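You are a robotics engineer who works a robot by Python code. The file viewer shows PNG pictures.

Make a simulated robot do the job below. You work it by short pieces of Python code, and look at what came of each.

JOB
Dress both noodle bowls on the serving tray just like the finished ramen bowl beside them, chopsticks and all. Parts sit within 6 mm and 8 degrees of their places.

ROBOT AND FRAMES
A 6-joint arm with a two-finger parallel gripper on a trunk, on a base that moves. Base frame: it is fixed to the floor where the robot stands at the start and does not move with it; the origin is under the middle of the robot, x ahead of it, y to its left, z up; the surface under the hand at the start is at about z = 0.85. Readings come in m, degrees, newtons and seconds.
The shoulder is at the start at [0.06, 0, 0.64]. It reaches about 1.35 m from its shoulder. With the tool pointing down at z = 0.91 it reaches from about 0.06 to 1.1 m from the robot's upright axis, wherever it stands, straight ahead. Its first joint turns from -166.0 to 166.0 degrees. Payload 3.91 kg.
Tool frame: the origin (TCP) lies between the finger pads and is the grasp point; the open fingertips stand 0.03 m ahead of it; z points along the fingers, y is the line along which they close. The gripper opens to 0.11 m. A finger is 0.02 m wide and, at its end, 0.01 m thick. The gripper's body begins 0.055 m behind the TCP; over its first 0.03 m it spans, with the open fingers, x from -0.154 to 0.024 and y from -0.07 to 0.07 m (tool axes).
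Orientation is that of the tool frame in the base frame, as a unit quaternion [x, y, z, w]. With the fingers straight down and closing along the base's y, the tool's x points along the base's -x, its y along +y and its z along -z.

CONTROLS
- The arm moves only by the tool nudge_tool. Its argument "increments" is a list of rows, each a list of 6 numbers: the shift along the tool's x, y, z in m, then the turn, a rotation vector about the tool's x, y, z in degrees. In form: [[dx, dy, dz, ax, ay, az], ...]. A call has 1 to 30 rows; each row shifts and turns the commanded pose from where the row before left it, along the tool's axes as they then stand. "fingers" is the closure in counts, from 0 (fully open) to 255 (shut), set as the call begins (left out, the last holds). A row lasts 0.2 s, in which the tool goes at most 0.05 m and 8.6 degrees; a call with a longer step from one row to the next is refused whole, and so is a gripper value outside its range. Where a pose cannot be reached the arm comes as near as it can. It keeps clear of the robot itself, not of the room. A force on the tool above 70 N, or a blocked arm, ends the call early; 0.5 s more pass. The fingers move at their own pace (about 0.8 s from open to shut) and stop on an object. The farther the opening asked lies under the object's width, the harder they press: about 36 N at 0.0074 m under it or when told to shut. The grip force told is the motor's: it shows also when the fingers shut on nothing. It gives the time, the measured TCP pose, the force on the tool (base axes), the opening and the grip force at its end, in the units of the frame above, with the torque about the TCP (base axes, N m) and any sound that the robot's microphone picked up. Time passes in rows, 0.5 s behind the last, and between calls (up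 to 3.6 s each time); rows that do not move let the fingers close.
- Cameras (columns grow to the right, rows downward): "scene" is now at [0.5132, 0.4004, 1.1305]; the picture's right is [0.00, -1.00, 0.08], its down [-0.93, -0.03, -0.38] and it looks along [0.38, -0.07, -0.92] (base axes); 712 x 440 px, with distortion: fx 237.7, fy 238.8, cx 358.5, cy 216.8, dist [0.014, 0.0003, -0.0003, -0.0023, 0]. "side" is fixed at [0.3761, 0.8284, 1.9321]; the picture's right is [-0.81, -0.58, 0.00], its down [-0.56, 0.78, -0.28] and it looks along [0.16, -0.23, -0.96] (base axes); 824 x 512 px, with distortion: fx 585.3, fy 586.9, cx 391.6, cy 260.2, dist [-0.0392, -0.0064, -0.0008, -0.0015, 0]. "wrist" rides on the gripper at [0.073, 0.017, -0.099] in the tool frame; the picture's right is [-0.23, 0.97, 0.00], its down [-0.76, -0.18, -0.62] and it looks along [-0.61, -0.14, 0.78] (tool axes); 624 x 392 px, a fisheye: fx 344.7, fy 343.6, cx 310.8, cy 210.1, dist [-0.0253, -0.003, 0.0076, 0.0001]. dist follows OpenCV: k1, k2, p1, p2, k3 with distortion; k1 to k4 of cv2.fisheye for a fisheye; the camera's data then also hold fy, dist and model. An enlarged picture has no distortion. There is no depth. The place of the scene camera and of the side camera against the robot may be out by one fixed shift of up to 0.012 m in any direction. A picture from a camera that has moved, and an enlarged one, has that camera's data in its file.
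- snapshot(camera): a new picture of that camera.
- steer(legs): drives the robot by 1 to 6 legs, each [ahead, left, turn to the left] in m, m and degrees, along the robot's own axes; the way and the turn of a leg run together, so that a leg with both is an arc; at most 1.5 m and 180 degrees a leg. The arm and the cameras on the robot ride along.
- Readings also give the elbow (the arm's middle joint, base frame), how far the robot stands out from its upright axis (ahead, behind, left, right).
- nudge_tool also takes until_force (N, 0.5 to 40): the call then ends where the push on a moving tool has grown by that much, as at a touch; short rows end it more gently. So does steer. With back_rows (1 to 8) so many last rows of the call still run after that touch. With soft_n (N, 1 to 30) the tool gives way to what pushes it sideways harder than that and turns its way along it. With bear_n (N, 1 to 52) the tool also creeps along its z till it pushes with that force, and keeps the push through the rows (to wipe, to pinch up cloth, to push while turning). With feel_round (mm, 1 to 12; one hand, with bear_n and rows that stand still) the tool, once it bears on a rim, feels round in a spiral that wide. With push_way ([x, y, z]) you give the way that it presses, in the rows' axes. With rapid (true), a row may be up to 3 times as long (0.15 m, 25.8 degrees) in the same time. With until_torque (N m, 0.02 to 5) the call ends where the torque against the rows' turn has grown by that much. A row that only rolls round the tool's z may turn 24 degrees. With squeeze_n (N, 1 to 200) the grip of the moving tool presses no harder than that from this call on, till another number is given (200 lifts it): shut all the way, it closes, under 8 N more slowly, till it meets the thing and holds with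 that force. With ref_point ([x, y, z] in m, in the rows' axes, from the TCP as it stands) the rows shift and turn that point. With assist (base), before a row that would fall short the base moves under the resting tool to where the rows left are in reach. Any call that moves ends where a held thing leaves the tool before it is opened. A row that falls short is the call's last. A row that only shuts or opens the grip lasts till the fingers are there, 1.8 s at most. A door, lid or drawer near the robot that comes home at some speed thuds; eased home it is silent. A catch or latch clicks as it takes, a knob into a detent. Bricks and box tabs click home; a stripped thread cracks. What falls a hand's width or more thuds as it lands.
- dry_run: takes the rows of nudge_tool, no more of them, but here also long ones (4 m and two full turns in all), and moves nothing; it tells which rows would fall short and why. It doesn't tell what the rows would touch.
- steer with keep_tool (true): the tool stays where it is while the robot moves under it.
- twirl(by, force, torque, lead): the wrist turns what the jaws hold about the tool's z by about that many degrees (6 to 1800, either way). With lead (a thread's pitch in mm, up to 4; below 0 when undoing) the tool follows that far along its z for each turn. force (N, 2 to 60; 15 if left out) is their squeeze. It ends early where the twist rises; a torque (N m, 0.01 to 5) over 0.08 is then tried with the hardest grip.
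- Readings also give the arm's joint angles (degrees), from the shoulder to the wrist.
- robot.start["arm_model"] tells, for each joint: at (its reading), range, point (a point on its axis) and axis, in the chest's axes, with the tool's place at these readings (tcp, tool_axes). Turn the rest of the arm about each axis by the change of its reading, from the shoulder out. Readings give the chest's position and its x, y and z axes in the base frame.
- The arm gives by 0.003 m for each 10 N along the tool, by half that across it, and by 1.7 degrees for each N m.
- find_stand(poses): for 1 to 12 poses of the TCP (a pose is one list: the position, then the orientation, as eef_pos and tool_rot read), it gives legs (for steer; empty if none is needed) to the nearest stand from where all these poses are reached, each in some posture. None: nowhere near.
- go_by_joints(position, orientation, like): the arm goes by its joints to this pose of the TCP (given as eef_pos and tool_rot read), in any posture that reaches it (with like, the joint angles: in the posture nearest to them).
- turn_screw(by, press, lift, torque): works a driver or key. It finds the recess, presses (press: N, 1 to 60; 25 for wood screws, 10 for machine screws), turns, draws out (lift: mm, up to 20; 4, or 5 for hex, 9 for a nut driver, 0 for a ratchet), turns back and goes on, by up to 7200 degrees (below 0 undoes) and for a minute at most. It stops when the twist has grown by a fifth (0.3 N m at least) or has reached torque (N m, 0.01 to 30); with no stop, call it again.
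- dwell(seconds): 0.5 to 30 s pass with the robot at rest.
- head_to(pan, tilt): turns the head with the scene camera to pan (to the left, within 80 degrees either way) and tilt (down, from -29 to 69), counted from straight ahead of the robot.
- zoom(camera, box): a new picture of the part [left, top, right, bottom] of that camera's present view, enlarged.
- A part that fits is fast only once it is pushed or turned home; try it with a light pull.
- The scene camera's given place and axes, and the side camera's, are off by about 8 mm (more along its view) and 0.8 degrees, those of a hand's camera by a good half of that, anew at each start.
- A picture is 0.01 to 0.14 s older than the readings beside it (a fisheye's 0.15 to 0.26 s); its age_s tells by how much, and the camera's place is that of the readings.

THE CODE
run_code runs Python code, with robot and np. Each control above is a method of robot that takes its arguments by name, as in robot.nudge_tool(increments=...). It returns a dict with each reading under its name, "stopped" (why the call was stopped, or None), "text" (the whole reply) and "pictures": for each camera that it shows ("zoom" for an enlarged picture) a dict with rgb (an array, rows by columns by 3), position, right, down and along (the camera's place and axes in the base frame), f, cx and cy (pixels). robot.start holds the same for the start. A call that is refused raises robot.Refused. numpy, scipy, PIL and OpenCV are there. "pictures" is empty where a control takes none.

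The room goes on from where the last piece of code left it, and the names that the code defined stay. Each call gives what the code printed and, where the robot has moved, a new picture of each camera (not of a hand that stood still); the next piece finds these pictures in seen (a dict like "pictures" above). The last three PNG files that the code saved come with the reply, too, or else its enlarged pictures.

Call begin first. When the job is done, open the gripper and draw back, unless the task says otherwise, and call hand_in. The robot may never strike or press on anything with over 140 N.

Request:
begin()

```text
The code runs in /workdir/runs/start0.
t: 0.0
eef_pos: [0.3611, 0.4077, 1.0946]
tool_rot: [0.0, 1.0, -0.001, 0.0]
wrist_force: [0.1, 0.6, 0.4]
wrist_torque: [-0.01, 0.0, -0.02]
finger_gap: 0.11
grasp_force: 0.0
joint angles: [-53.5, -8.3, 0.0, 96.0, 0.0, 92.3, 53.5]
elbow: [0.0362, -0.0335, 1.2332]
robot x, y, heading: [-0.0019, -0.0003, -0.3]
stands out: [0.519, 0.305, 0.478, 0.305]
chest position: [0.062, 0.0002, 0.6385]
chest axes: [[1.0, 0.0, -0.0018], [0.0, 1.0, -0.0011], [0.0018, 0.0011, 1.0]]
head pan, tilt: [-4.5, -22.3]
at 0 s; pictures: scene, wrist, side
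```

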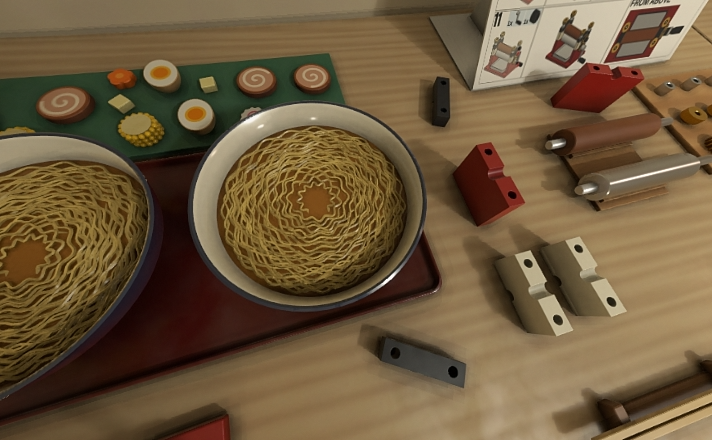

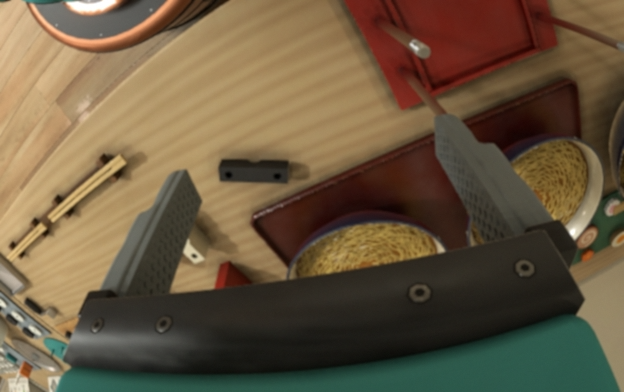

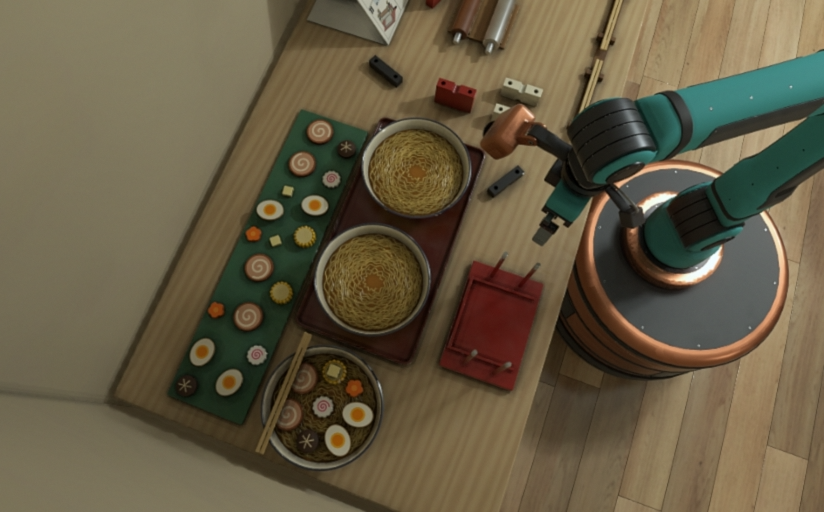

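```python
print(robot.start.keys())
print(robot.start['arm_model'])
for k,p in robot.start['pictures'].items():
    print(k,{a:b for a,b in p.items() if a!='rgb'})
z1=robot.zoom(camera='side',box=[245,325,405,485])
z2=robot.zoom(camera='side',box=[150,230,350,440])
z3=robot.zoom(camera='side',box=[220,90,420,290])
print({a:b for a,b in z1['pictures']['zoom'].items() if a!='rgb'}, z1['pictures']['zoom']['rgb'].shape)
print(z1['text'])
```

```text
dict_keys(['stopped', 'text', 't', 'eef_pos', 'tool_rot', 'wrist_force', 'wrist_torque', 'finger_gap', 'grasp_force', 'joint angles', 'elbow', 'robot x, y, heading', 'stands out', 'chest position', 'chest axes', 'head pan, tilt', 'pictures', 'arm_model'])
{'at': [-53.55, -8.27, 0.0, 95.95, -0.03, 92.29, 53.54], 'range': [[-164.0, 164.0], [-84.0, 118.0], [0.0, 0.0], [2.0, 147.0], [-164.0, 164.0], [-115.0, 115.0], [-172.0, 172.0]], 'point': [[-0.0009, -0.0005, -0.1494], [-0.0011, -0.0007, 0.0006], [-0.0166, -0.0215, 0.1766], [-0.0256, -0.0331, 0.5938], [0.0771, 0.106, 0.6475], [0.298, 0.4051, 0.6632], [0.2982, 0.4052, 0.5932]], 'axis': [[0.0018, 0.0011, -1.0], [-0.8043, 0.5942, -0.0008], [0.0, 0.0, 0.0], [-0.8043, 0.5942, -0.0008], [0.5936, 0.8036, 0.0424], [-0.8043, 0.5942, -0.0012], [0.0025, 0.0013, -1.0]], 'slides': [False, False, False, False, False, False, False], 'tcp': [0.2985, 0.4053, 0.4582], 'tool_axes': [[-1.0, -0.0001, -0.0025], [-0.0001, 1.0, 0.0013], [0.0025, 0.0013, -1.0]]}
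scene {'position': array([0.5132, 0.4004, 1.1305]), 'right': array([ 2.000e-04, -9.968e-01,  7.950e-02]), 'down': array([-0.9258, -0.0302, -0.3767]), 'along': array([ 0.3779, -0.0735, -0.9229]), 'f': 237.7, 'cx': 358.5, 'cy': 216.8, 'fy': 238.8, 'dist': array([ 0.014 ,  0.0003, -0.0003, -0.0023,  0.    ]), 'model': 'radial', 'age_s': 0.013}
wrist {'position': array([0.2872, 0.4262, 1.1936]), 'right': array([ 0.2273,  0.9739, -0.0018]), 'down': array([ 0.763 , -0.177 ,  0.6218]), 'along': array([ 0.6052, -0.1428, -0.7832]), 'f': 344.7, 'cx': 310.8, 'cy': 210.1, 'fy': 343.6, 'dist': array([-0.0253, -0.003 ,  0.0076,  0.0001]), 'model': 'fisheye', 'age_s': 0.203}
side {'position': array([0.3761, 0.8284, 1.9321]), 'right': array([-0.8119, -0.5838,  0.    ]), 'down': array([-0.56  ,  0.7788, -0.2824]), 'along': array([ 0.1649, -0.2293, -0.9593]), 'f': 585.3, 'cx': 391.6, 'cy': 260.2, 'fy': 586.9, 'dist': array([-0.0392, -0.0064, -0.0008, -0.0015,  0.    ]), 'model': 'radial', 'age_s': 0.109}
{'position': array([0.3761, 0.8284, 1.9321]), 'right': array([-0.8119, -0.5838,  0.    ]), 'down': array([-0.56  ,  0.7788, -0.2824]), 'along': array([ 0.1649, -0.2293, -0.9593]), 'f': 1851.5, 'cx': 623.8, 'cy': -204.6, 'age_s': 0.109} (511, 824, 3)
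3.16 times; it has an f, cx and cy of its own
at 0 s; pictures: 002_zoom.png, 003_zoom.png, 004_zoom.png
```

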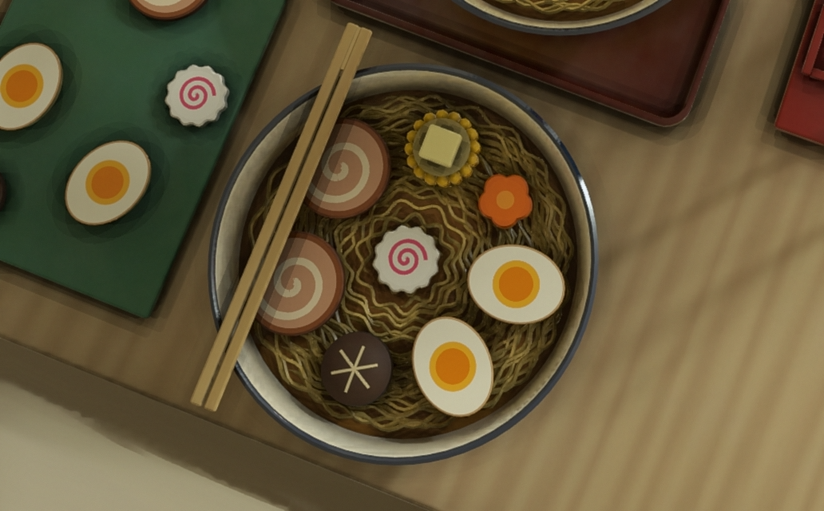

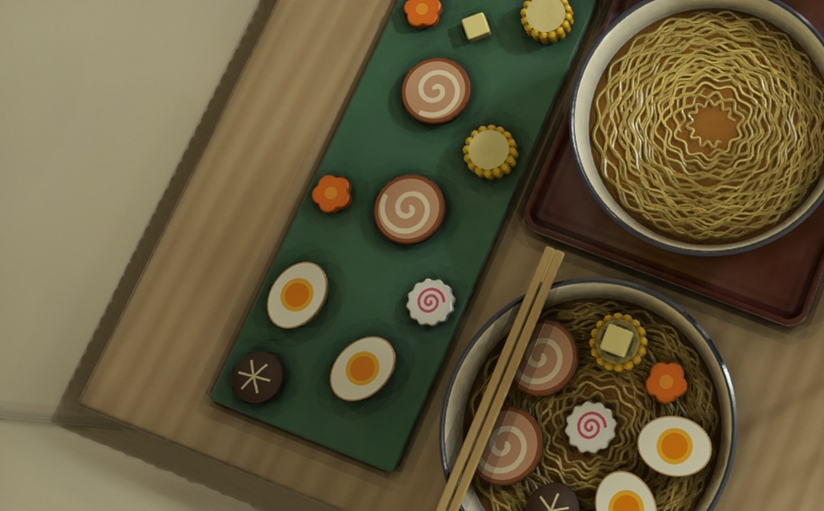

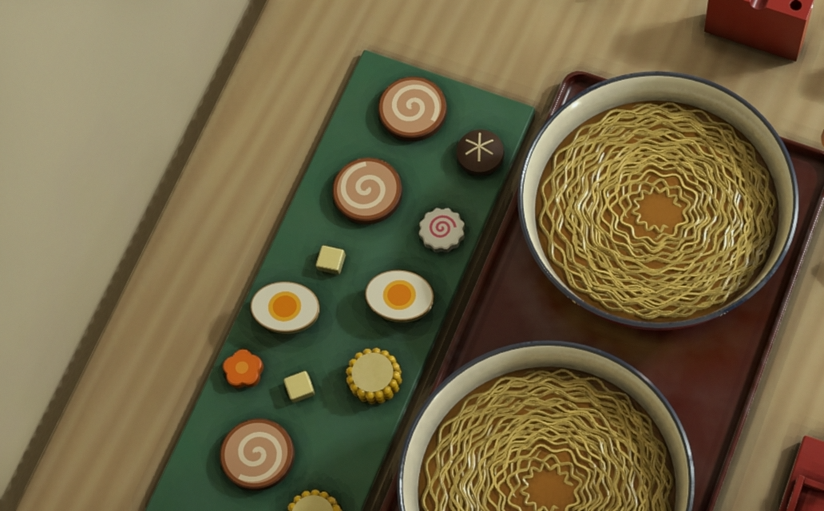

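```python
z1=robot.zoom(camera='side',box=[500,0,700,140])
z2=robot.zoom(camera='wrist',box=[0,120,200,300])
z3=robot.zoom(camera='side',box=[400,120,700,400])
import time
```

```text
at 0 s; pictures: 005_zoom.png, 006_zoom.png, 007_zoom.png
```

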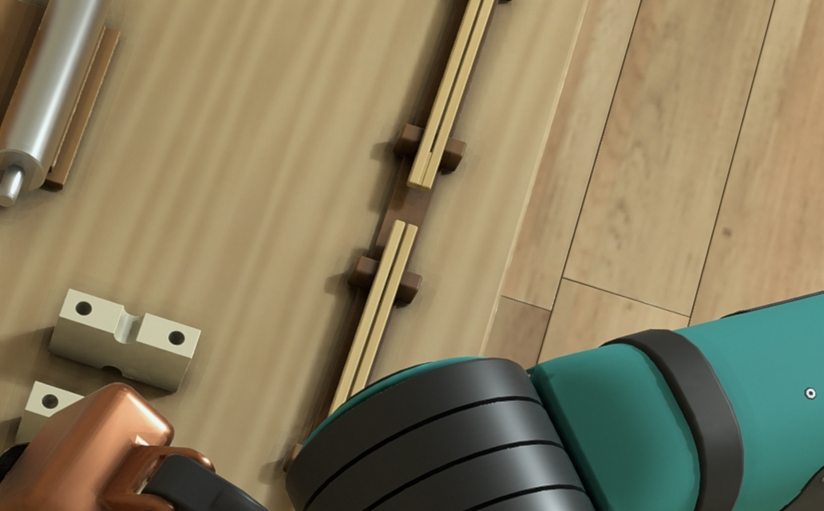

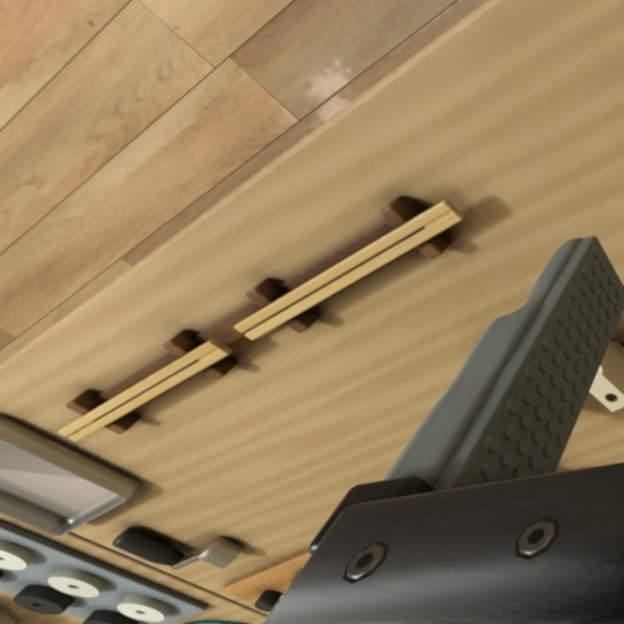

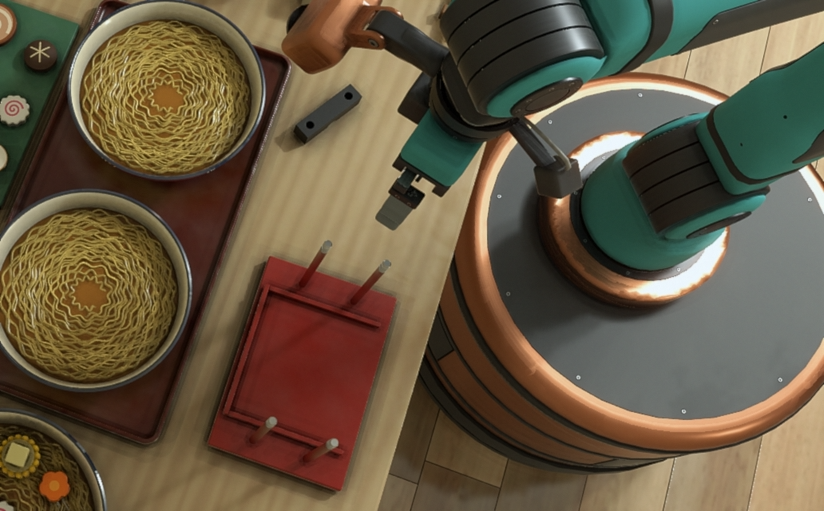

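```python
import cv2, numpy as np, pickle
from PIL import Image, ImageDraw
from scipy.spatial.transform import Rotation as R
from scipy.optimize import least_squares
np.set_printoptions(precision=4,suppress=True,linewidth=160)
def Kof(p): return np.array([[p['f'],0,p['cx']],[0,p.get('fy',p['f']),p['cy']],[0,0,1.]])
def Rof(p):
    M=np.array([p['right'],p['down'],p['along']],float).T
    u,s,vt=np.linalg.svd(M); return u@vt
def rays(p,uv):
    uv=np.asarray(uv,float).reshape(-1,1,2); K=Kof(p)
    if p.get('model')=='fisheye': n=cv2.fisheye.undistortPoints(uv,K,np.array(p['dist'],float)).reshape(-1,2)
    elif 'dist' in p: n=cv2.undistortPointsIter(uv,K,np.array(p['dist'],float),None,None,(3,50,1e-9)).reshape(-1,2)
    else: n=(uv.reshape(-1,2)-K[:2,2])/np.array([K[0,0],K[1,1]])
    d=np.c_[n,np.ones(len(n))]@Rof(p).T
    return d/np.linalg.norm(d,axis=1,keepdims=True)
def onz(p,uv,z):
    d=rays(p,uv); o=np.array(p['position'])
    return o+d*((z-o[2])/d[:,2])[:,None]
def proj(p,X):
    X=np.asarray(X,float).reshape(-1,3); c=(X-p['position'])@Rof(p); K=Kof(p)
    x=c[:,0]/c[:,2]; y=c[:,1]/c[:,2]
    if p.get('model')=='fisheye':
        k=p['dist']; r=np.hypot(c[:,0],c[:,1]); th=np.arctan2(r,c[:,2]); td=th*(1+k[0]*th**2+k[1]*th**4+k[2]*th**6+k[3]*th**8)
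        x=td*c[:,0]/np.maximum(r,1e-12); y=td*c[:,1]/np.maximum(r,1e-12)
    elif 'dist' in p:
        k1,k2,p1,p2,k3=p['dist']; r2=x*x+y*y; g=1+k1*r2+k2*r2**2+k3*r2**3
        x,y=x*g+2*p1*x*y+p2*(r2+2*x*x), y*g+p1*(r2+2*y*y)+2*p2*x*y
    return np.c_[K[0,0]*x+K[0,2],K[1,1]*y+K[1,2]]
S0=robot.start['pictures']
sd=S0['side']
for n,uv,z in [('model',(322,408),0.92),('bowlA',(372,279),0.92),('bowlB',(416,167),0.92),('tablecorner',(112,400),.85),('tableback',(300,10),.85),('tablefront',(500,510),.85),('tablefront2',(640,0),.85),
   ('board',(168,393),.86),('board',(241,423),.86),('board',(303,110),.86),('board',(367,131),.86),('chop',(307,334),.93),('chop',(260,452),.93),('spare',(598,61),.88),('spare2',(603,50),.88),
   ('redbase',(474,262),.87),('redbase',(543,283),.87),('redbase',(512,390),.87),('redbase',(440,365),.87),('tray',(408,364),.86),('tray',(296,322),.86),('tray',(485,150),.86),('tray',(382,118),.86)]:
    print(n,uv,onz(sd,uv,z)[0])
```

```text
model (322, 408) [0.4941 0.8648 0.92  ]
bowlA (372, 279) [0.5581 0.6353 0.92  ]
bowlB (416, 167) [0.6196 0.4106 0.92  ]
tablecorner (112, 400) [0.8202 1.0813 0.85  ]
tableback (300, 10) [1.0644 0.2192 0.85  ]
tablefront (500, 510) [0.1476 0.8247 0.85  ]
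tablefront2 (640, 0) [ 0.4623 -0.2545  0.85  ]
board (168, 393) [0.742  1.0094 0.86  ]
board (241, 423) [0.6018 0.9719 0.86  ]
board (303, 110) [0.898  0.4167 0.86  ]
board (367, 131) [0.7615 0.3785 0.86  ]
chop (307, 334) [0.5895 0.7813 0.93  ]
chop (260, 452) [0.5324 0.9797 0.93  ]
spare (598, 61) [ 0.4581 -0.0311  0.88  ]
spare2 (603, 50) [ 0.4629 -0.0613  0.88  ]
redbase (474, 262) [0.43   0.4864 0.87  ]
redbase (543, 283) [0.3019 0.4447 0.87  ]
redbase (512, 390) [0.2436 0.6446 0.87  ]
redbase (440, 365) [0.3733 0.6829 0.87  ]
tray (408, 364) [0.4216 0.714  0.86  ]
tray (296, 322) [0.6347 0.7723 0.86  ]
tray (485, 150) [0.5421 0.2731 0.86  ]
tray (382, 118) [0.7541 0.3364 0.86  ]
at 0 s; pictures: none, as the robot has not moved
```

```python
TH=np.radians(16.0)
U=np.array([np.cos(TH),np.sin(TH),0]); V=np.array([-np.sin(TH),np.cos(TH),0])
def uvz(u,v,z): return u*U+v*V+np.array([0,0,z])
def touv(X): X=np.asarray(X); return np.stack([X@U,X@V,X[...,2]],-1)
def Rdown(yaw): return R.from_euler('z',yaw,degrees=True)*R.from_matrix(np.diag([-1.,1,-1]))
ST={'r':robot.start}
def upd(r):
    if 'eef_pos' in r: ST['r']=r
    return r
def pose(): r=ST['r']; return np.array(r['eef_pos'],float),R.from_quat(r['tool_rot'])
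def yawof(Rm):
    x=Rm.as_matrix()[:,0]; return np.degrees(np.arctan2(-x[1],-x[0]))
def mkrows(p0,R0,p1,R1,step=0.04,astep=7.5,nmin=1,rv=None):
    if rv is None: rv=(R1*R0.inv()).as_rotvec()
    n=int(max(nmin,np.ceil(np.linalg.norm(p1-p0)/step),np.ceil(np.degrees(np.linalg.norm(rv))/astep)))
    rows=[];Rc=R0
    for i in range(n):
        Rn=R.from_rotvec(rv*(i+1)/n)*R0
        rows.append(list(Rc.inv().apply((p1-p0)/n))+list(np.degrees((Rc.inv()*Rn).as_rotvec())))
        Rc=Rn
    return [[float(x) for x in r] for r in rows]
def brief(r):
    p,Rm=np.array(r['eef_pos']),R.from_quat(r['tool_rot'])
    z=Rm.as_matrix()[:,2]
    print('t',r['t'],'pos',p,'uv',touv(p)[:2],'yaw %.2f'%yawof(Rm),'tilt %.2f'%np.degrees(np.arccos(min(1,-z[2]))),'F',r['wrist_force'],'gap',r['finger_gap'],'gf',r['grasp_force'],'J',r['joint angles'],'STOP:'+str(r['stopped']) if r['stopped'] else '')
def move(p1,R1=None,step=0.04,astep=7.5,quiet=False,**kw):
    p0,R0=pose()
    if R1 is None: R1=R0
    if not isinstance(R1,R): R1=Rdown(R1)
    rows=mkrows(p0,R0,np.asarray(p1,float),R1,step,astep)
    while rows:
        r=upd(robot.nudge_tool(increments=rows[:30],**kw)); rows=rows[30:]
        if r['stopped']: break
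    if not quiet or r['stopped']: brief(r)
    return r
r=move([0.30,0.42,1.22],45)
print(r['text'])
```

```text
t 2.7 pos [0.2997 0.4203 1.2213] uv [0.4039 0.3214] yaw 44.92 tilt 0.11 F [-0.5, 0.1, 0.0] gap 0.11 gf 0.2 J [-60.3, -7.7, 0.0, 81.9, -0.1, 105.7, 15.5] 
t: 2.7
eef_pos: [0.2997, 0.4203, 1.2213]
tool_rot: [-0.382, 0.924, 0.0, 0.001]
wrist_force: [-0.5, 0.1, 0.0]
wrist_torque: [-0.02, -0.01, -0.01]
finger_gap: 0.11
grasp_force: 0.2
joint angles: [-60.3, -7.7, 0.0, 81.9, -0.1, 105.7, 15.5]
elbow: [0.043, -0.0285, 1.2338]
joints allow a turn about the tool's z of: [140.0, -170.0]
robot x, y, heading: [-0.0019, -0.0003, -0.3]
stands out: [0.439, 0.305, 0.548, 0.305]
chest position: [0.0619, 0.0002, 0.6385]
chest axes: [[1.0, 0.0, -0.0015], [0.0, 1.0, -0.0011], [0.0015, 0.0011, 1.0]]
head pan, tilt: [-4.5, -22.3]
at 3 s; pictures: scene, wrist, side
```

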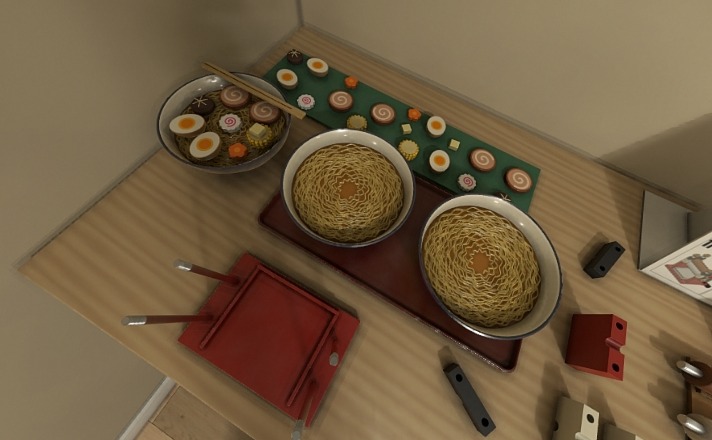

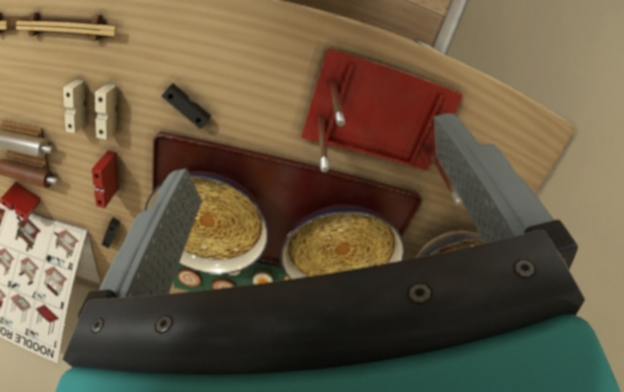

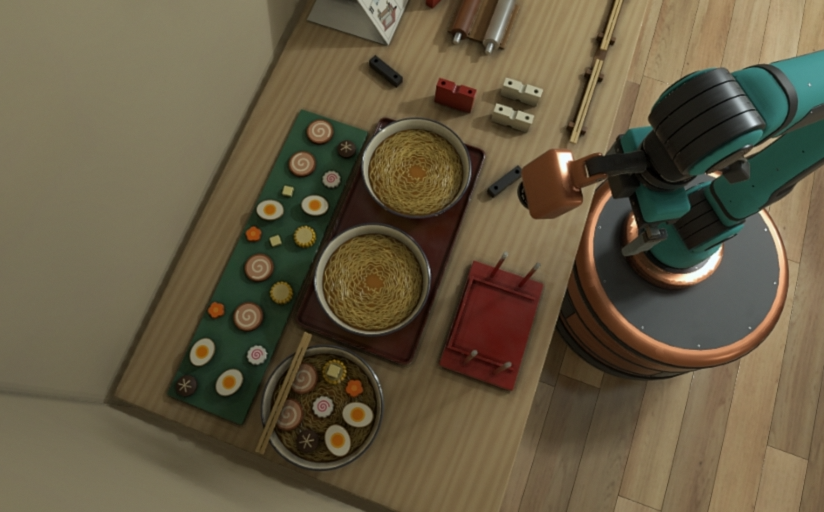

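```python
r=move(uvz(0.25,0.35,1.22),106)
sc=r['pictures']['scene']
print({a:b for a,b in sc.items() if a!='rgb'})
p,Rm=pose()
print(Rm.inv().apply(sc['position']-p), Rm.inv().as_matrix()@Rof(sc))
```

```text
t 5.0 pos [0.1456 0.4033 1.2218] uv [0.2511 0.3475] yaw 106.17 tilt 0.11 F [-0.3, 0.3, -0.1] gap 0.11 gf 0.1 J [-78.2, -14.2, 0.0, 87.6, 0.1, 106.6, -27.9] 
Traceback (most recent call last):
  File "code5", line 2, in <module>
    sc=r['pictures']['scene']
       ~~~~~~~~~~~~~^^^^^^^^^
KeyError: 'scene'
at 5 s; pictures: scene, wrist, side
```

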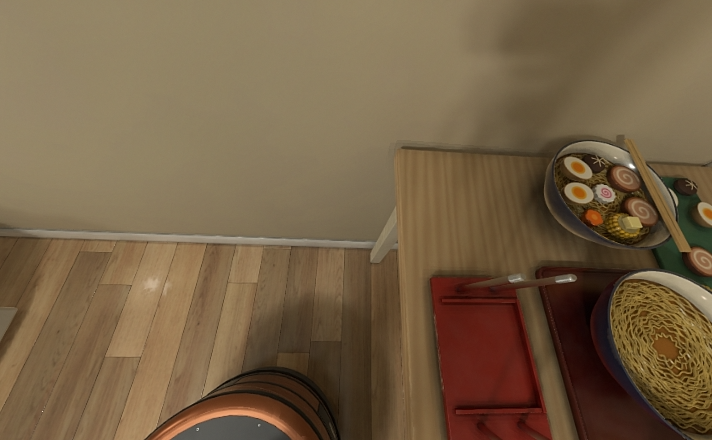

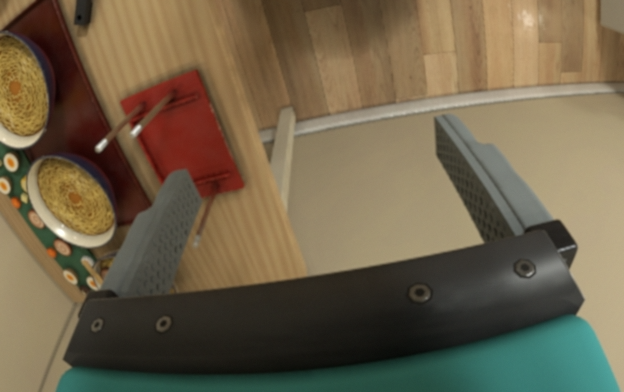

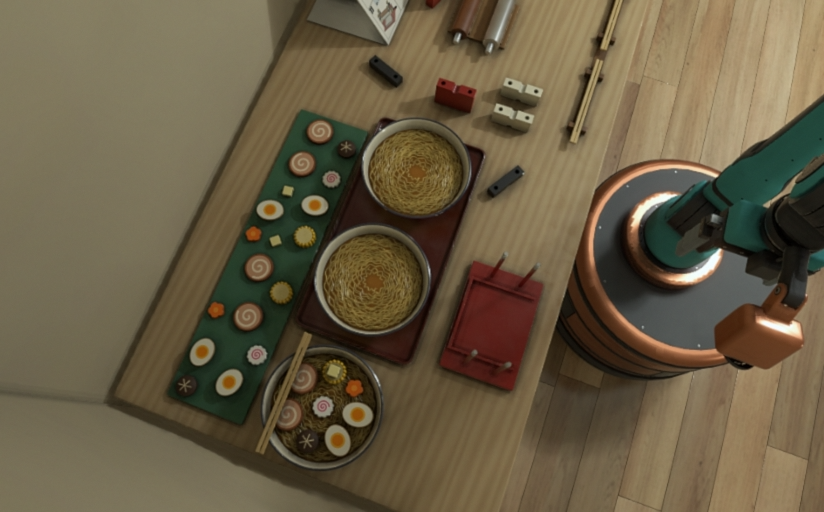

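```python
sc=seen['scene']
print({a:b for a,b in sc.items() if a!='rgb'})
p,Rm=pose()
print(Rm.inv().apply(sc['position']-p), Rm.inv().as_matrix()@Rof(sc))
print('wall floor',touv(onz(sc,[(20,237),(200,243),(360,249)],0.0)))
print('table',touv(onz(sc,[(397,151),(540,157),(700,165),(404,430)],0.85)))
r=move(uvz(0.45,0.05,1.22),16)
```

```text
{'position': array([0.1103, 0.5493, 1.2568]), 'right': array([0.9578, 0.2773, 0.0763]), 'down': array([ 0.2851, -0.8806, -0.3786]), 'along': array([-0.0378,  0.3843, -0.9224]), 'f': 237.7, 'cx': 358.5, 'cy': 216.8, 'fy': 238.8, 'dist': array([ 0.014 ,  0.0003, -0.0003, -0.0023,  0.    ]), 'model': 'radial', 'age_s': 0.019}
[-0.1501 -0.0067 -0.0348] [[ 0.0003  0.9257 -0.3782]
 [-0.997  -0.0291 -0.0718]
 [-0.0775  0.3771  0.9229]]
wall floor [[-1.2828  0.8541  0.    ]
 [-0.4673  0.8416  0.    ]
 [ 0.361   0.8272  0.    ]]
table [[0.3698 0.8181 0.85  ]
 [0.6907 0.8208 0.85  ]
 [1.0697 0.8181 0.85  ]
 [0.3518 0.3544 0.85  ]]
t 8.9 pos [0.4159 0.171  1.2188] uv [0.4469 0.0497] yaw 15.98 tilt 0.16 F [0.3, -0.3, -0.1] gap 0.11 gf 0.1 J [-25.7, -15.9, 0.0, 89.1, 0.2, 106.7, 9.9]
at 9 s; pictures: scene, wrist, side
```

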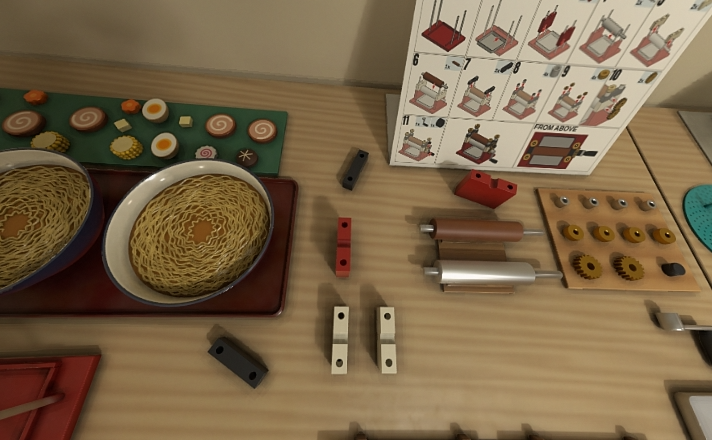

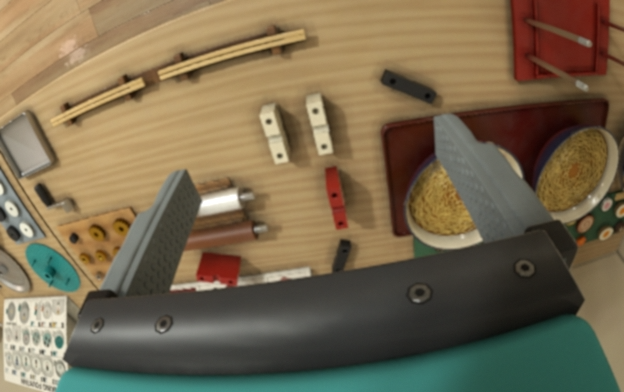

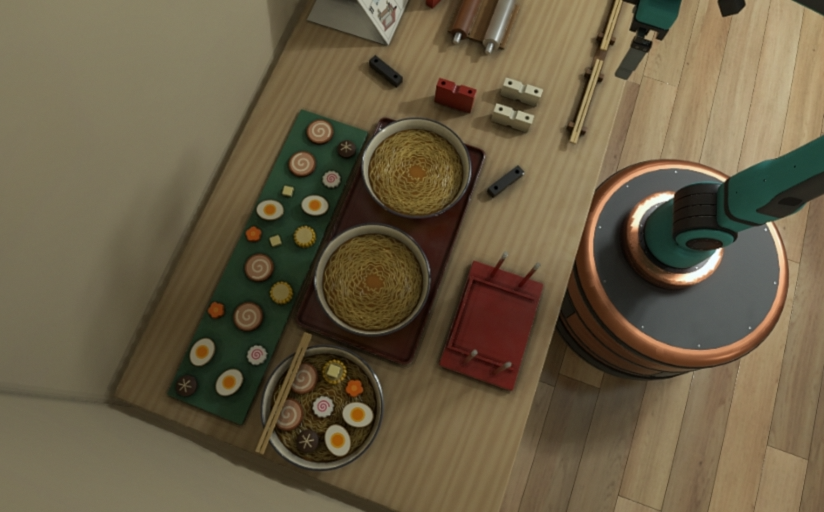

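```python
d=uvz(0.0,0.36,0)
r=upd(robot.steer(legs=[[float(d[0]),float(d[1]),0]]))
print(r['text'])
```

```text
t: 11.6
eef_pos: [0.3196, 0.5217, 1.2192]
tool_rot: [-0.138, 0.99, 0.0, -0.001]
wrist_force: [0.1, -0.6, -0.5]
wrist_torque: [0.0, -0.01, 0.0]
finger_gap: 0.11
grasp_force: 0.1
joint angles: [-25.7, -15.8, 0.0, 89.1, 0.1, 106.7, 9.9]
elbow: [-0.1421, 0.2981, 1.221]
robot x, y, heading: [-0.0955, 0.3466, -0.0]
stands out: [0.577, 0.305, 0.305, 0.305]
chest position: [-0.0347, 0.3507, 0.6394]
chest axes: [[1.0, -0.0017, -0.0015], [0.0017, 1.0, -0.0003], [0.0015, 0.0003, 1.0]]
head pan, tilt: [-4.5, -22.3]
at 12 s; pictures: scene, wrist, side
```

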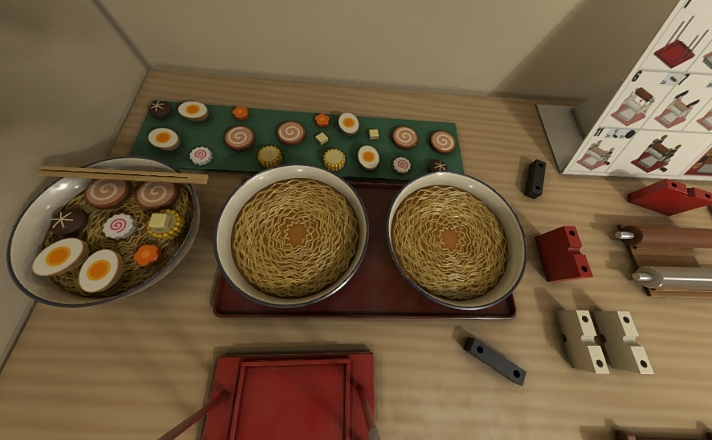

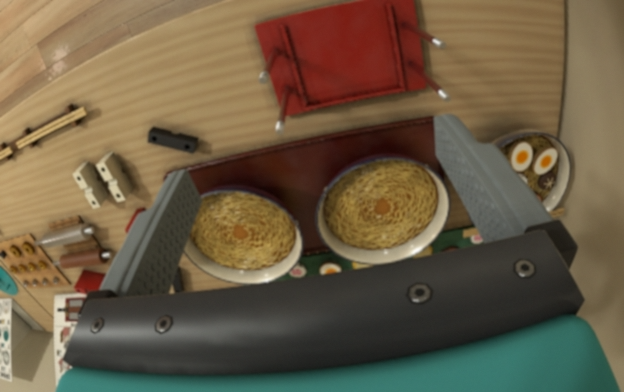

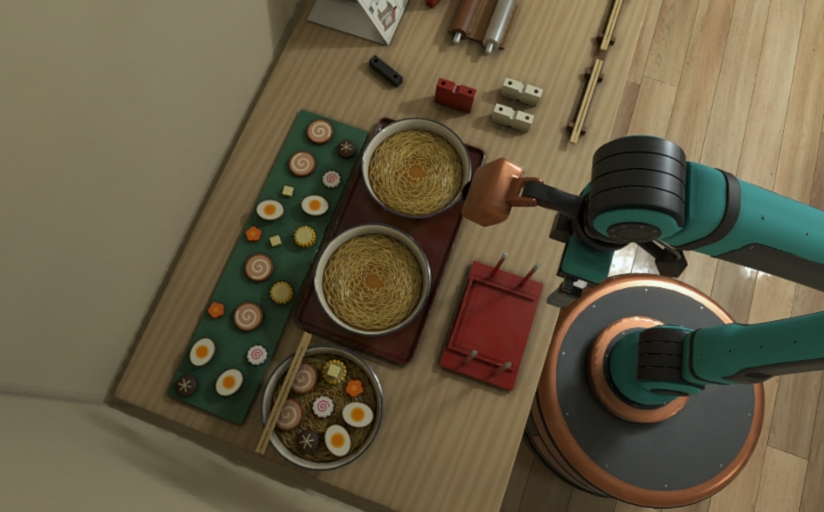

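```python
r=upd(robot.head_to(pan=0,tilt=30))
print(r['text'])
sc=robot.snapshot(camera='scene')['pictures']['scene']
p,Rm=pose()
print(Rm.inv().apply(sc['position']-p), Rm.inv().as_matrix()@Rof(sc))
```

```text
t: 13.2
eef_pos: [0.3199, 0.5216, 1.2192]
tool_rot: [-0.136, 0.991, 0.001, -0.001]
wrist_force: [0.0, -0.2, 0.1]
wrist_torque: [0.04, -0.01, 0.01]
finger_gap: 0.11
grasp_force: 0.0
joint angles: [-25.7, -15.8, 0.0, 89.1, 0.1, 106.7, 9.9]
elbow: [-0.1421, 0.2981, 1.221]
robot x, y, heading: [-0.0955, 0.3466, -0.0]
stands out: [0.532, 0.305, 0.305, 0.305]
chest position: [-0.0346, 0.3506, 0.6394]
chest axes: [[1.0, -0.0018, -0.0015], [0.0018, 1.0, -0.0003], [0.0015, 0.0003, 1.0]]
head pan, tilt: [0.0, 29.9]
[-0.051  -0.0006 -0.0196] [[-0.0021  0.8669  0.4985]
 [-1.     -0.0016 -0.0014]
 [-0.0005 -0.4985  0.8669]]
at 13 s; pictures: scene, wrist, side
```

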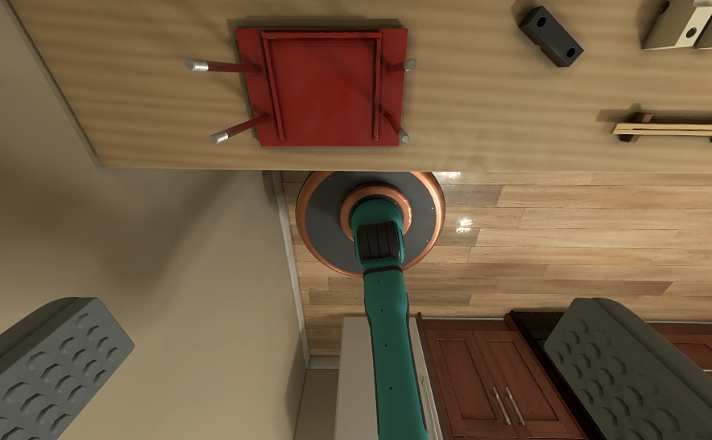

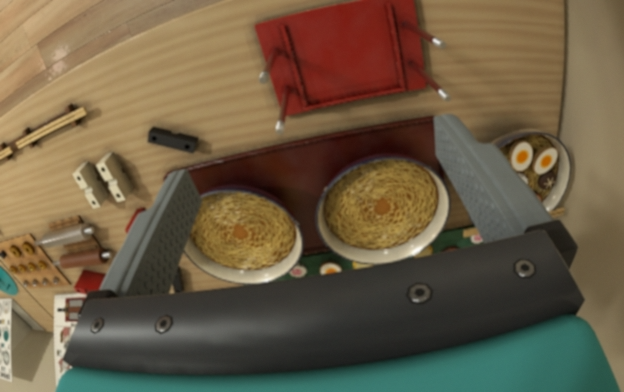

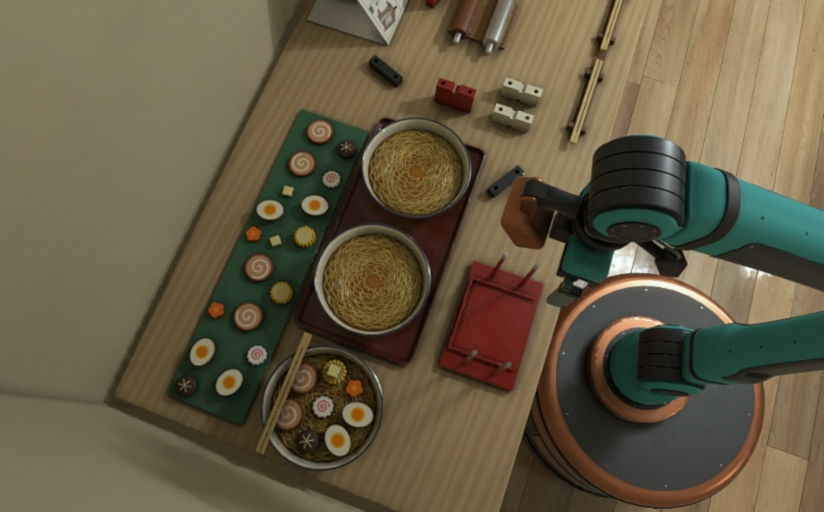

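```python
p,Rm=pose()
r=move(uvz(0.5,0.45,1.30),16)
# pitch fingers forward (toward +u)
Rh=R.from_rotvec(-V*np.radians(85))*Rdown(16)
print(Rh.as_matrix())
p0,R0=pose()
rows=mkrows(p0,R0,uvz(0.68,0.48,1.40),Rh)
print(robot.dry_run(increments=rows)['text'])
```

```text
t 14.8 pos [0.3544 0.5695 1.2973] uv [0.4976 0.4498] yaw 16.10 tilt 0.26 F [0.5, 0.0, -0.5] gap 0.11 gf 0.1 J [-29.4, -7.6, 0.0, 72.8, 0.1, 114.7, 13.2] 
[[-0.0838 -0.2756  0.9576]
 [-0.024   0.9613  0.2746]
 [-0.9962  0.     -0.0872]]
every row is in reach
at 15 s; pictures: scene, wrist, side
```

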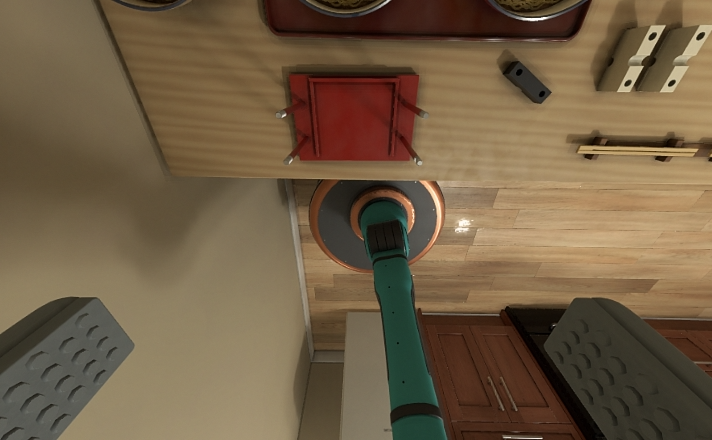

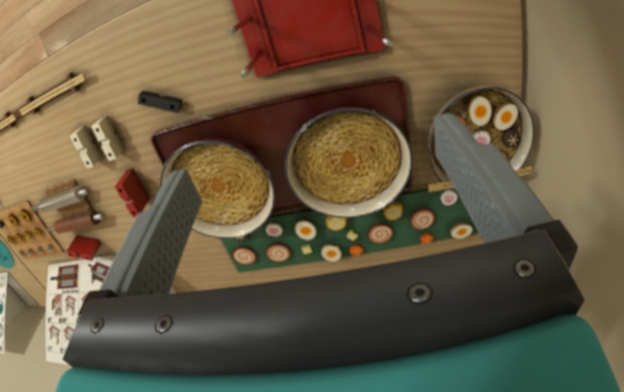

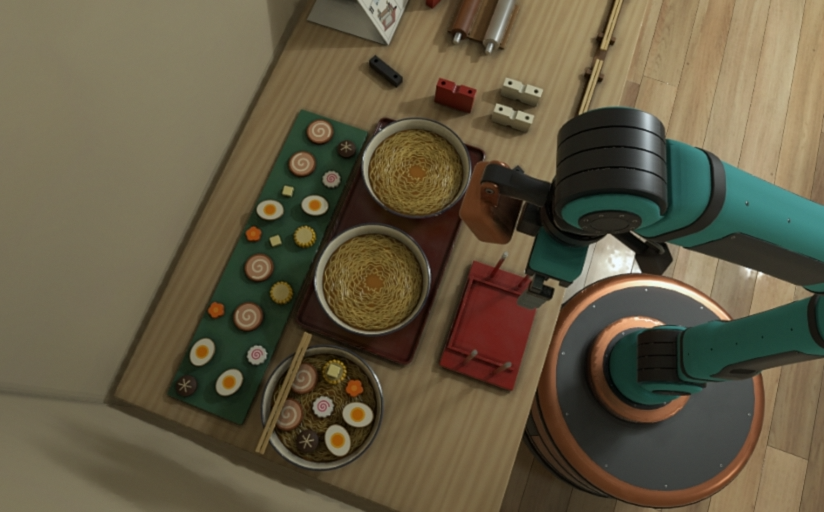

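```python
r=move(uvz(0.68,0.50,1.40),Rh)
p,Rm=pose()
y=p-0.05*U-sd['position']; y/=np.linalg.norm(y)
z=U-(U@y)*y; z/=np.linalg.norm(z)
x=np.cross(y,z)
if x@V<0: x=-x;y=-y
Rp=R.from_matrix(np.c_[x,y,z]); print(Rp.as_matrix())
r=move(p,Rp)
def showprofile(name):
    p,Rm=pose()
    c=proj(sd,p+Rm.apply([-0.04,0,-0.08]))[0]
    z=robot.zoom(camera='side',box=[int(c[0]-200),int(c[1]-150),int(c[0]+200),int(c[1]+150)])['pictures']['zoom']
    im=Image.fromarray(z['rgb']); d=ImageDraw.Draw(im)
    for zz in np.arange(-0.15,0.031,0.01):
        q=proj(z,p+Rm.apply([[-0.2,0,zz],[0.1,0,zz]])); d.line([tuple(q[0]),tuple(q[1])],fill=(255,255,0) if abs(round(zz*100))%5==0 else (120,120,255),width=1)
        d.text(tuple(q[0]),'%d'%round(zz*1000))
    for xx in np.arange(-0.2,0.11,0.05):
        q=proj(z,p+Rm.apply([[xx,0,-0.15],[xx,0,0.03]])); d.line([tuple(q[0]),tuple(q[1])],fill=(255,255,0),width=1); d.text(tuple(q[1]),'%d'%round(xx*1000))
    im.save(name)
showprofile('prof30.png')
```

```text
t 17.9 pos [0.5175 0.6696 1.4033] uv [0.682 0.501] yaw 20.36 tilt 85.12 F [0.6, 0.8, -0.1] gap 0.11 gf 0.1 J [-36.6, -11.5, 0.0, 85.9, -46.5, 28.8, 44.1] 
[[-0.2591 -0.1655  0.9516]
 [ 0.9038  0.306   0.2993]
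 [-0.3407  0.9375  0.0703]]
t 20.3 pos [0.5159 0.6692 1.4018] uv [0.6804 0.5011] yaw -74.09 tilt 93.99 F [-0.5, -0.8, -0.3] gap 0.11 gf 0.2 J [-35.9, -12.8, 0.0, 90.6, -67.3, 19.8, 135.0]
at 20 s; pictures: scene, wrist, side, prof30.png
```

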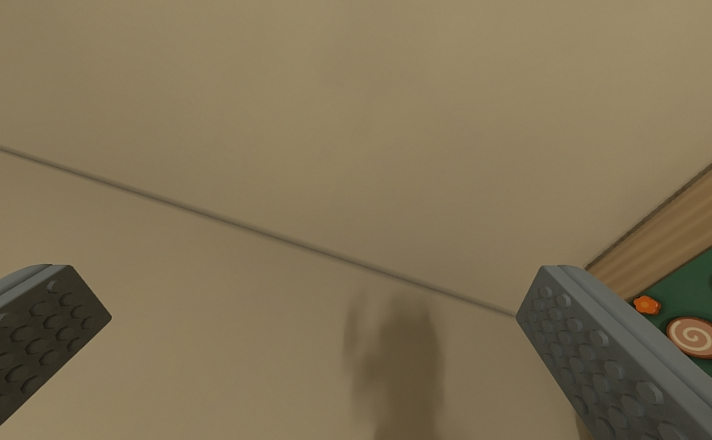

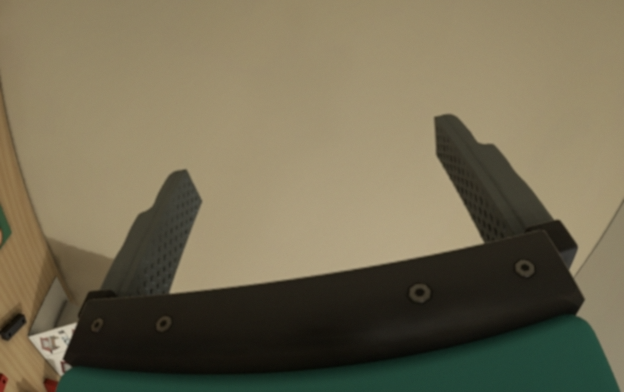

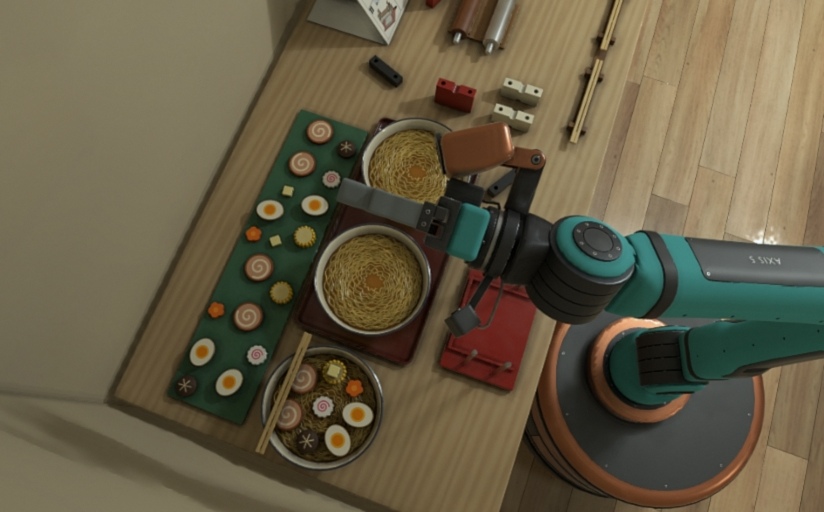

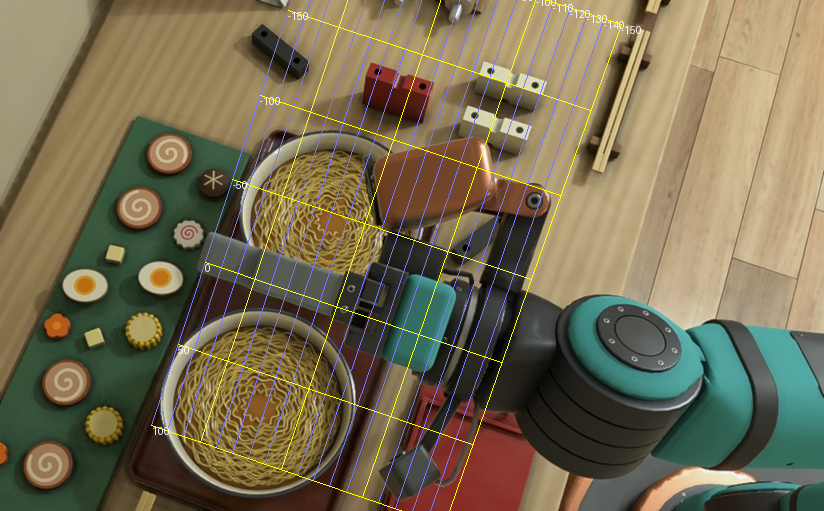

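```python
DB=[]
def shot(tag,cam='scene',box=None,keep=True):
    r=robot.snapshot(camera=cam) if box is None else robot.zoom(camera=cam,box=[int(b) for b in box])
    pc=r['pictures'][cam if box is None else 'zoom']
    p,Rm=pose()
    e=dict(pc); e.update(tag=tag,cam=cam,tp=p,tq=Rm.as_quat(),gap=ST['r']['finger_gap'],head=ST['r']['head pan, tilt'],box=box)
    if keep: DB.append(e)
    return e
def rel(e):
    Rm=R.from_quat(e['tq']); return Rm.inv().apply(e['position']-e['tp']), (Rm.inv()*R.from_matrix(Rof(e)))
print(ST['r']['text'])
e=shot('rollA'); print(rel(e)[0],rel(e)[1].as_matrix())
print(robot.snapshot(camera='scene').keys())
r=move(uvz(0.68,0.50,1.40),Rh)
e=shot('level'); print(rel(e)[0],rel(e)[1].as_matrix(),e['head'])
```

```text
t: 20.3
eef_pos: [0.5159, 0.6692, 1.4018]
tool_rot: [0.305, 0.61, 0.507, 0.527]
wrist_force: [-0.5, -0.8, -0.3]
wrist_torque: [0.01, -0.02, 0.01]
finger_gap: 0.11
grasp_force: 0.2
joint angles: [-35.9, -12.8, 0.0, 90.6, -67.3, 19.8, 135.0]
elbow: [-0.1063, 0.3, 1.2277]
joints allow a turn about the tool's z of: [40.0, -310.0]
robot x, y, heading: [-0.0955, 0.3466, -0.0]
stands out: [0.654, 0.305, 0.381, 0.305]
chest position: [-0.0344, 0.3508, 0.6394]
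chest axes: [[1.0, -0.0018, -0.0018], [0.0018, 1.0, -0.0006], [0.0018, 0.0006, 1.0]]
head pan, tilt: [0.0, 29.9]
[-0.0513 -0.0004 -0.0184] [[-0.0015  0.8652  0.5014]
 [-1.     -0.0011 -0.001 ]
 [-0.0003 -0.5014  0.8652]]
dict_keys(['stopped', 'text', 'taken', 'pictures'])
t 22.7 pos [0.5176 0.6686 1.4017] uv [0.6818 0.5   ] yaw 22.36 tilt 85.09 F [0.4, 0.2, -0.3] gap 0.11 gf 0.0 J [-36.4, -11.7, 0.0, 86.3, -46.3, 28.4, 43.9] 
[-0.0497 -0.     -0.0201] [[ 0.0007  0.867   0.4983]
 [-1.      0.0011 -0.0004]
 [-0.0009 -0.4983  0.867 ]] [0.0, 29.9]
at 23 s; pictures: scene, wrist, side
```

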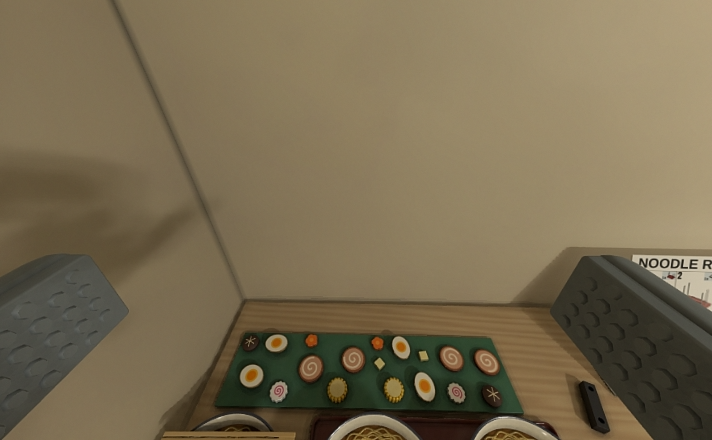

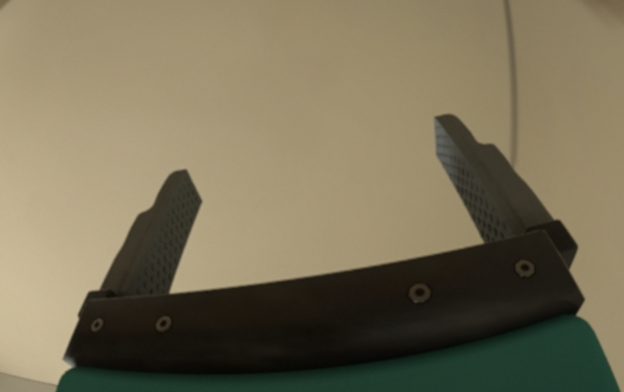

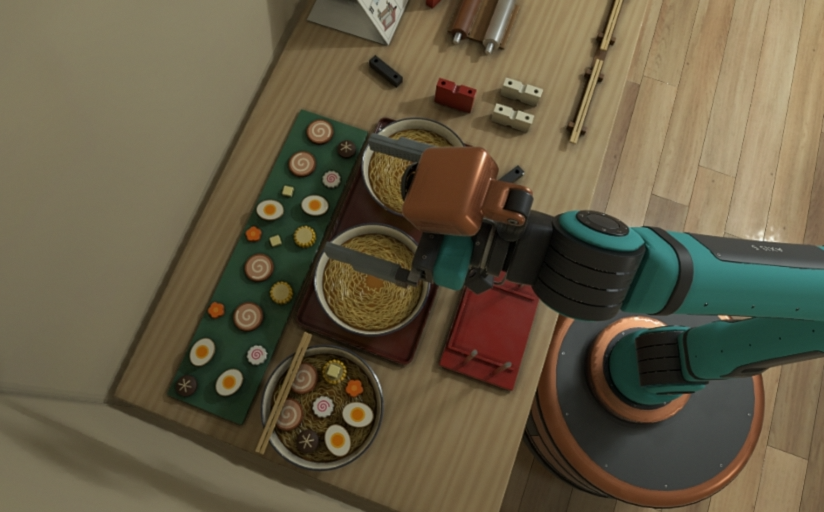

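```python
r=move(uvz(0.62,0.45,1.20),16)
def view(tag):
    e=shot(tag); w=shot(tag,'wrist')
    Tr=R.from_matrix(Rof(w)).inv()
    print(tag,'scene in tool',rel(e)[0],'wrist in tool',rel(w)[0],'scene in wrist',Tr.apply(e['position']-w['position']),np.degrees((Tr*R.from_matrix(Rof(e))).as_rotvec()))
    return e
e1=view('c1')
r=move(uvz(0.62,0.45,1.20),-74); e2=view('c2')
r=move(uvz(0.62,0.45,1.20),-144); e3=view('c3')
Image.fromarray(e1['rgb']).save('a.png');Image.fromarray(e2['rgb']).save('b.png')
```

```text
t 25.6 pos [0.4696 0.603  1.1985] uv [0.6176 0.4502] yaw 16.10 tilt 0.11 F [-0.2, 1.0, 0.1] gap 0.11 gf 0.0 J [-26.7, -0.6, 0.0, 77.0, 0.1, 103.4, 10.5] 
c1 scene in tool [-0.0508  0.0001 -0.0208] wrist in tool [ 0.0743  0.019  -0.0993] scene in wrist [0.0098 0.0496 0.14  ] [  1.3871 -93.896  137.9495]
t 28.7 pos [0.4746 0.6038 1.2015] uv [0.6226 0.4496] yaw -74.31 tilt 0.16 F [-0.6, -0.3, -0.1] gap 0.11 gf 0.0 J [-26.6, 0.0, 0.0, 76.3, -0.1, 103.8, 100.8] 
c2 scene in tool [-0.0502  0.0002 -0.0189] wrist in tool [ 0.0744  0.0164 -0.0966] scene in wrist [0.0125 0.0494 0.1387] [  1.4356 -93.7546 138.0858]
t 30.8 pos [0.4709 0.6038 1.1996] uv [0.6191 0.4506] yaw -133.69 tilt 0.11 F [0.2, -1.1, 0.0] gap 0.11 gf 0.2 J [-26.7, -0.3, 0.0, 76.8, -0.1, 103.5, 160.3] 
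c3 scene in tool [-0.0499  0.0008 -0.0191] wrist in tool [ 0.0739  0.0155 -0.0973] scene in wrist [0.0139 0.0479 0.1385] [  1.3667 -93.8339 137.965 ]
at 31 s; pictures: scene, wrist, side, a.png, b.png
```

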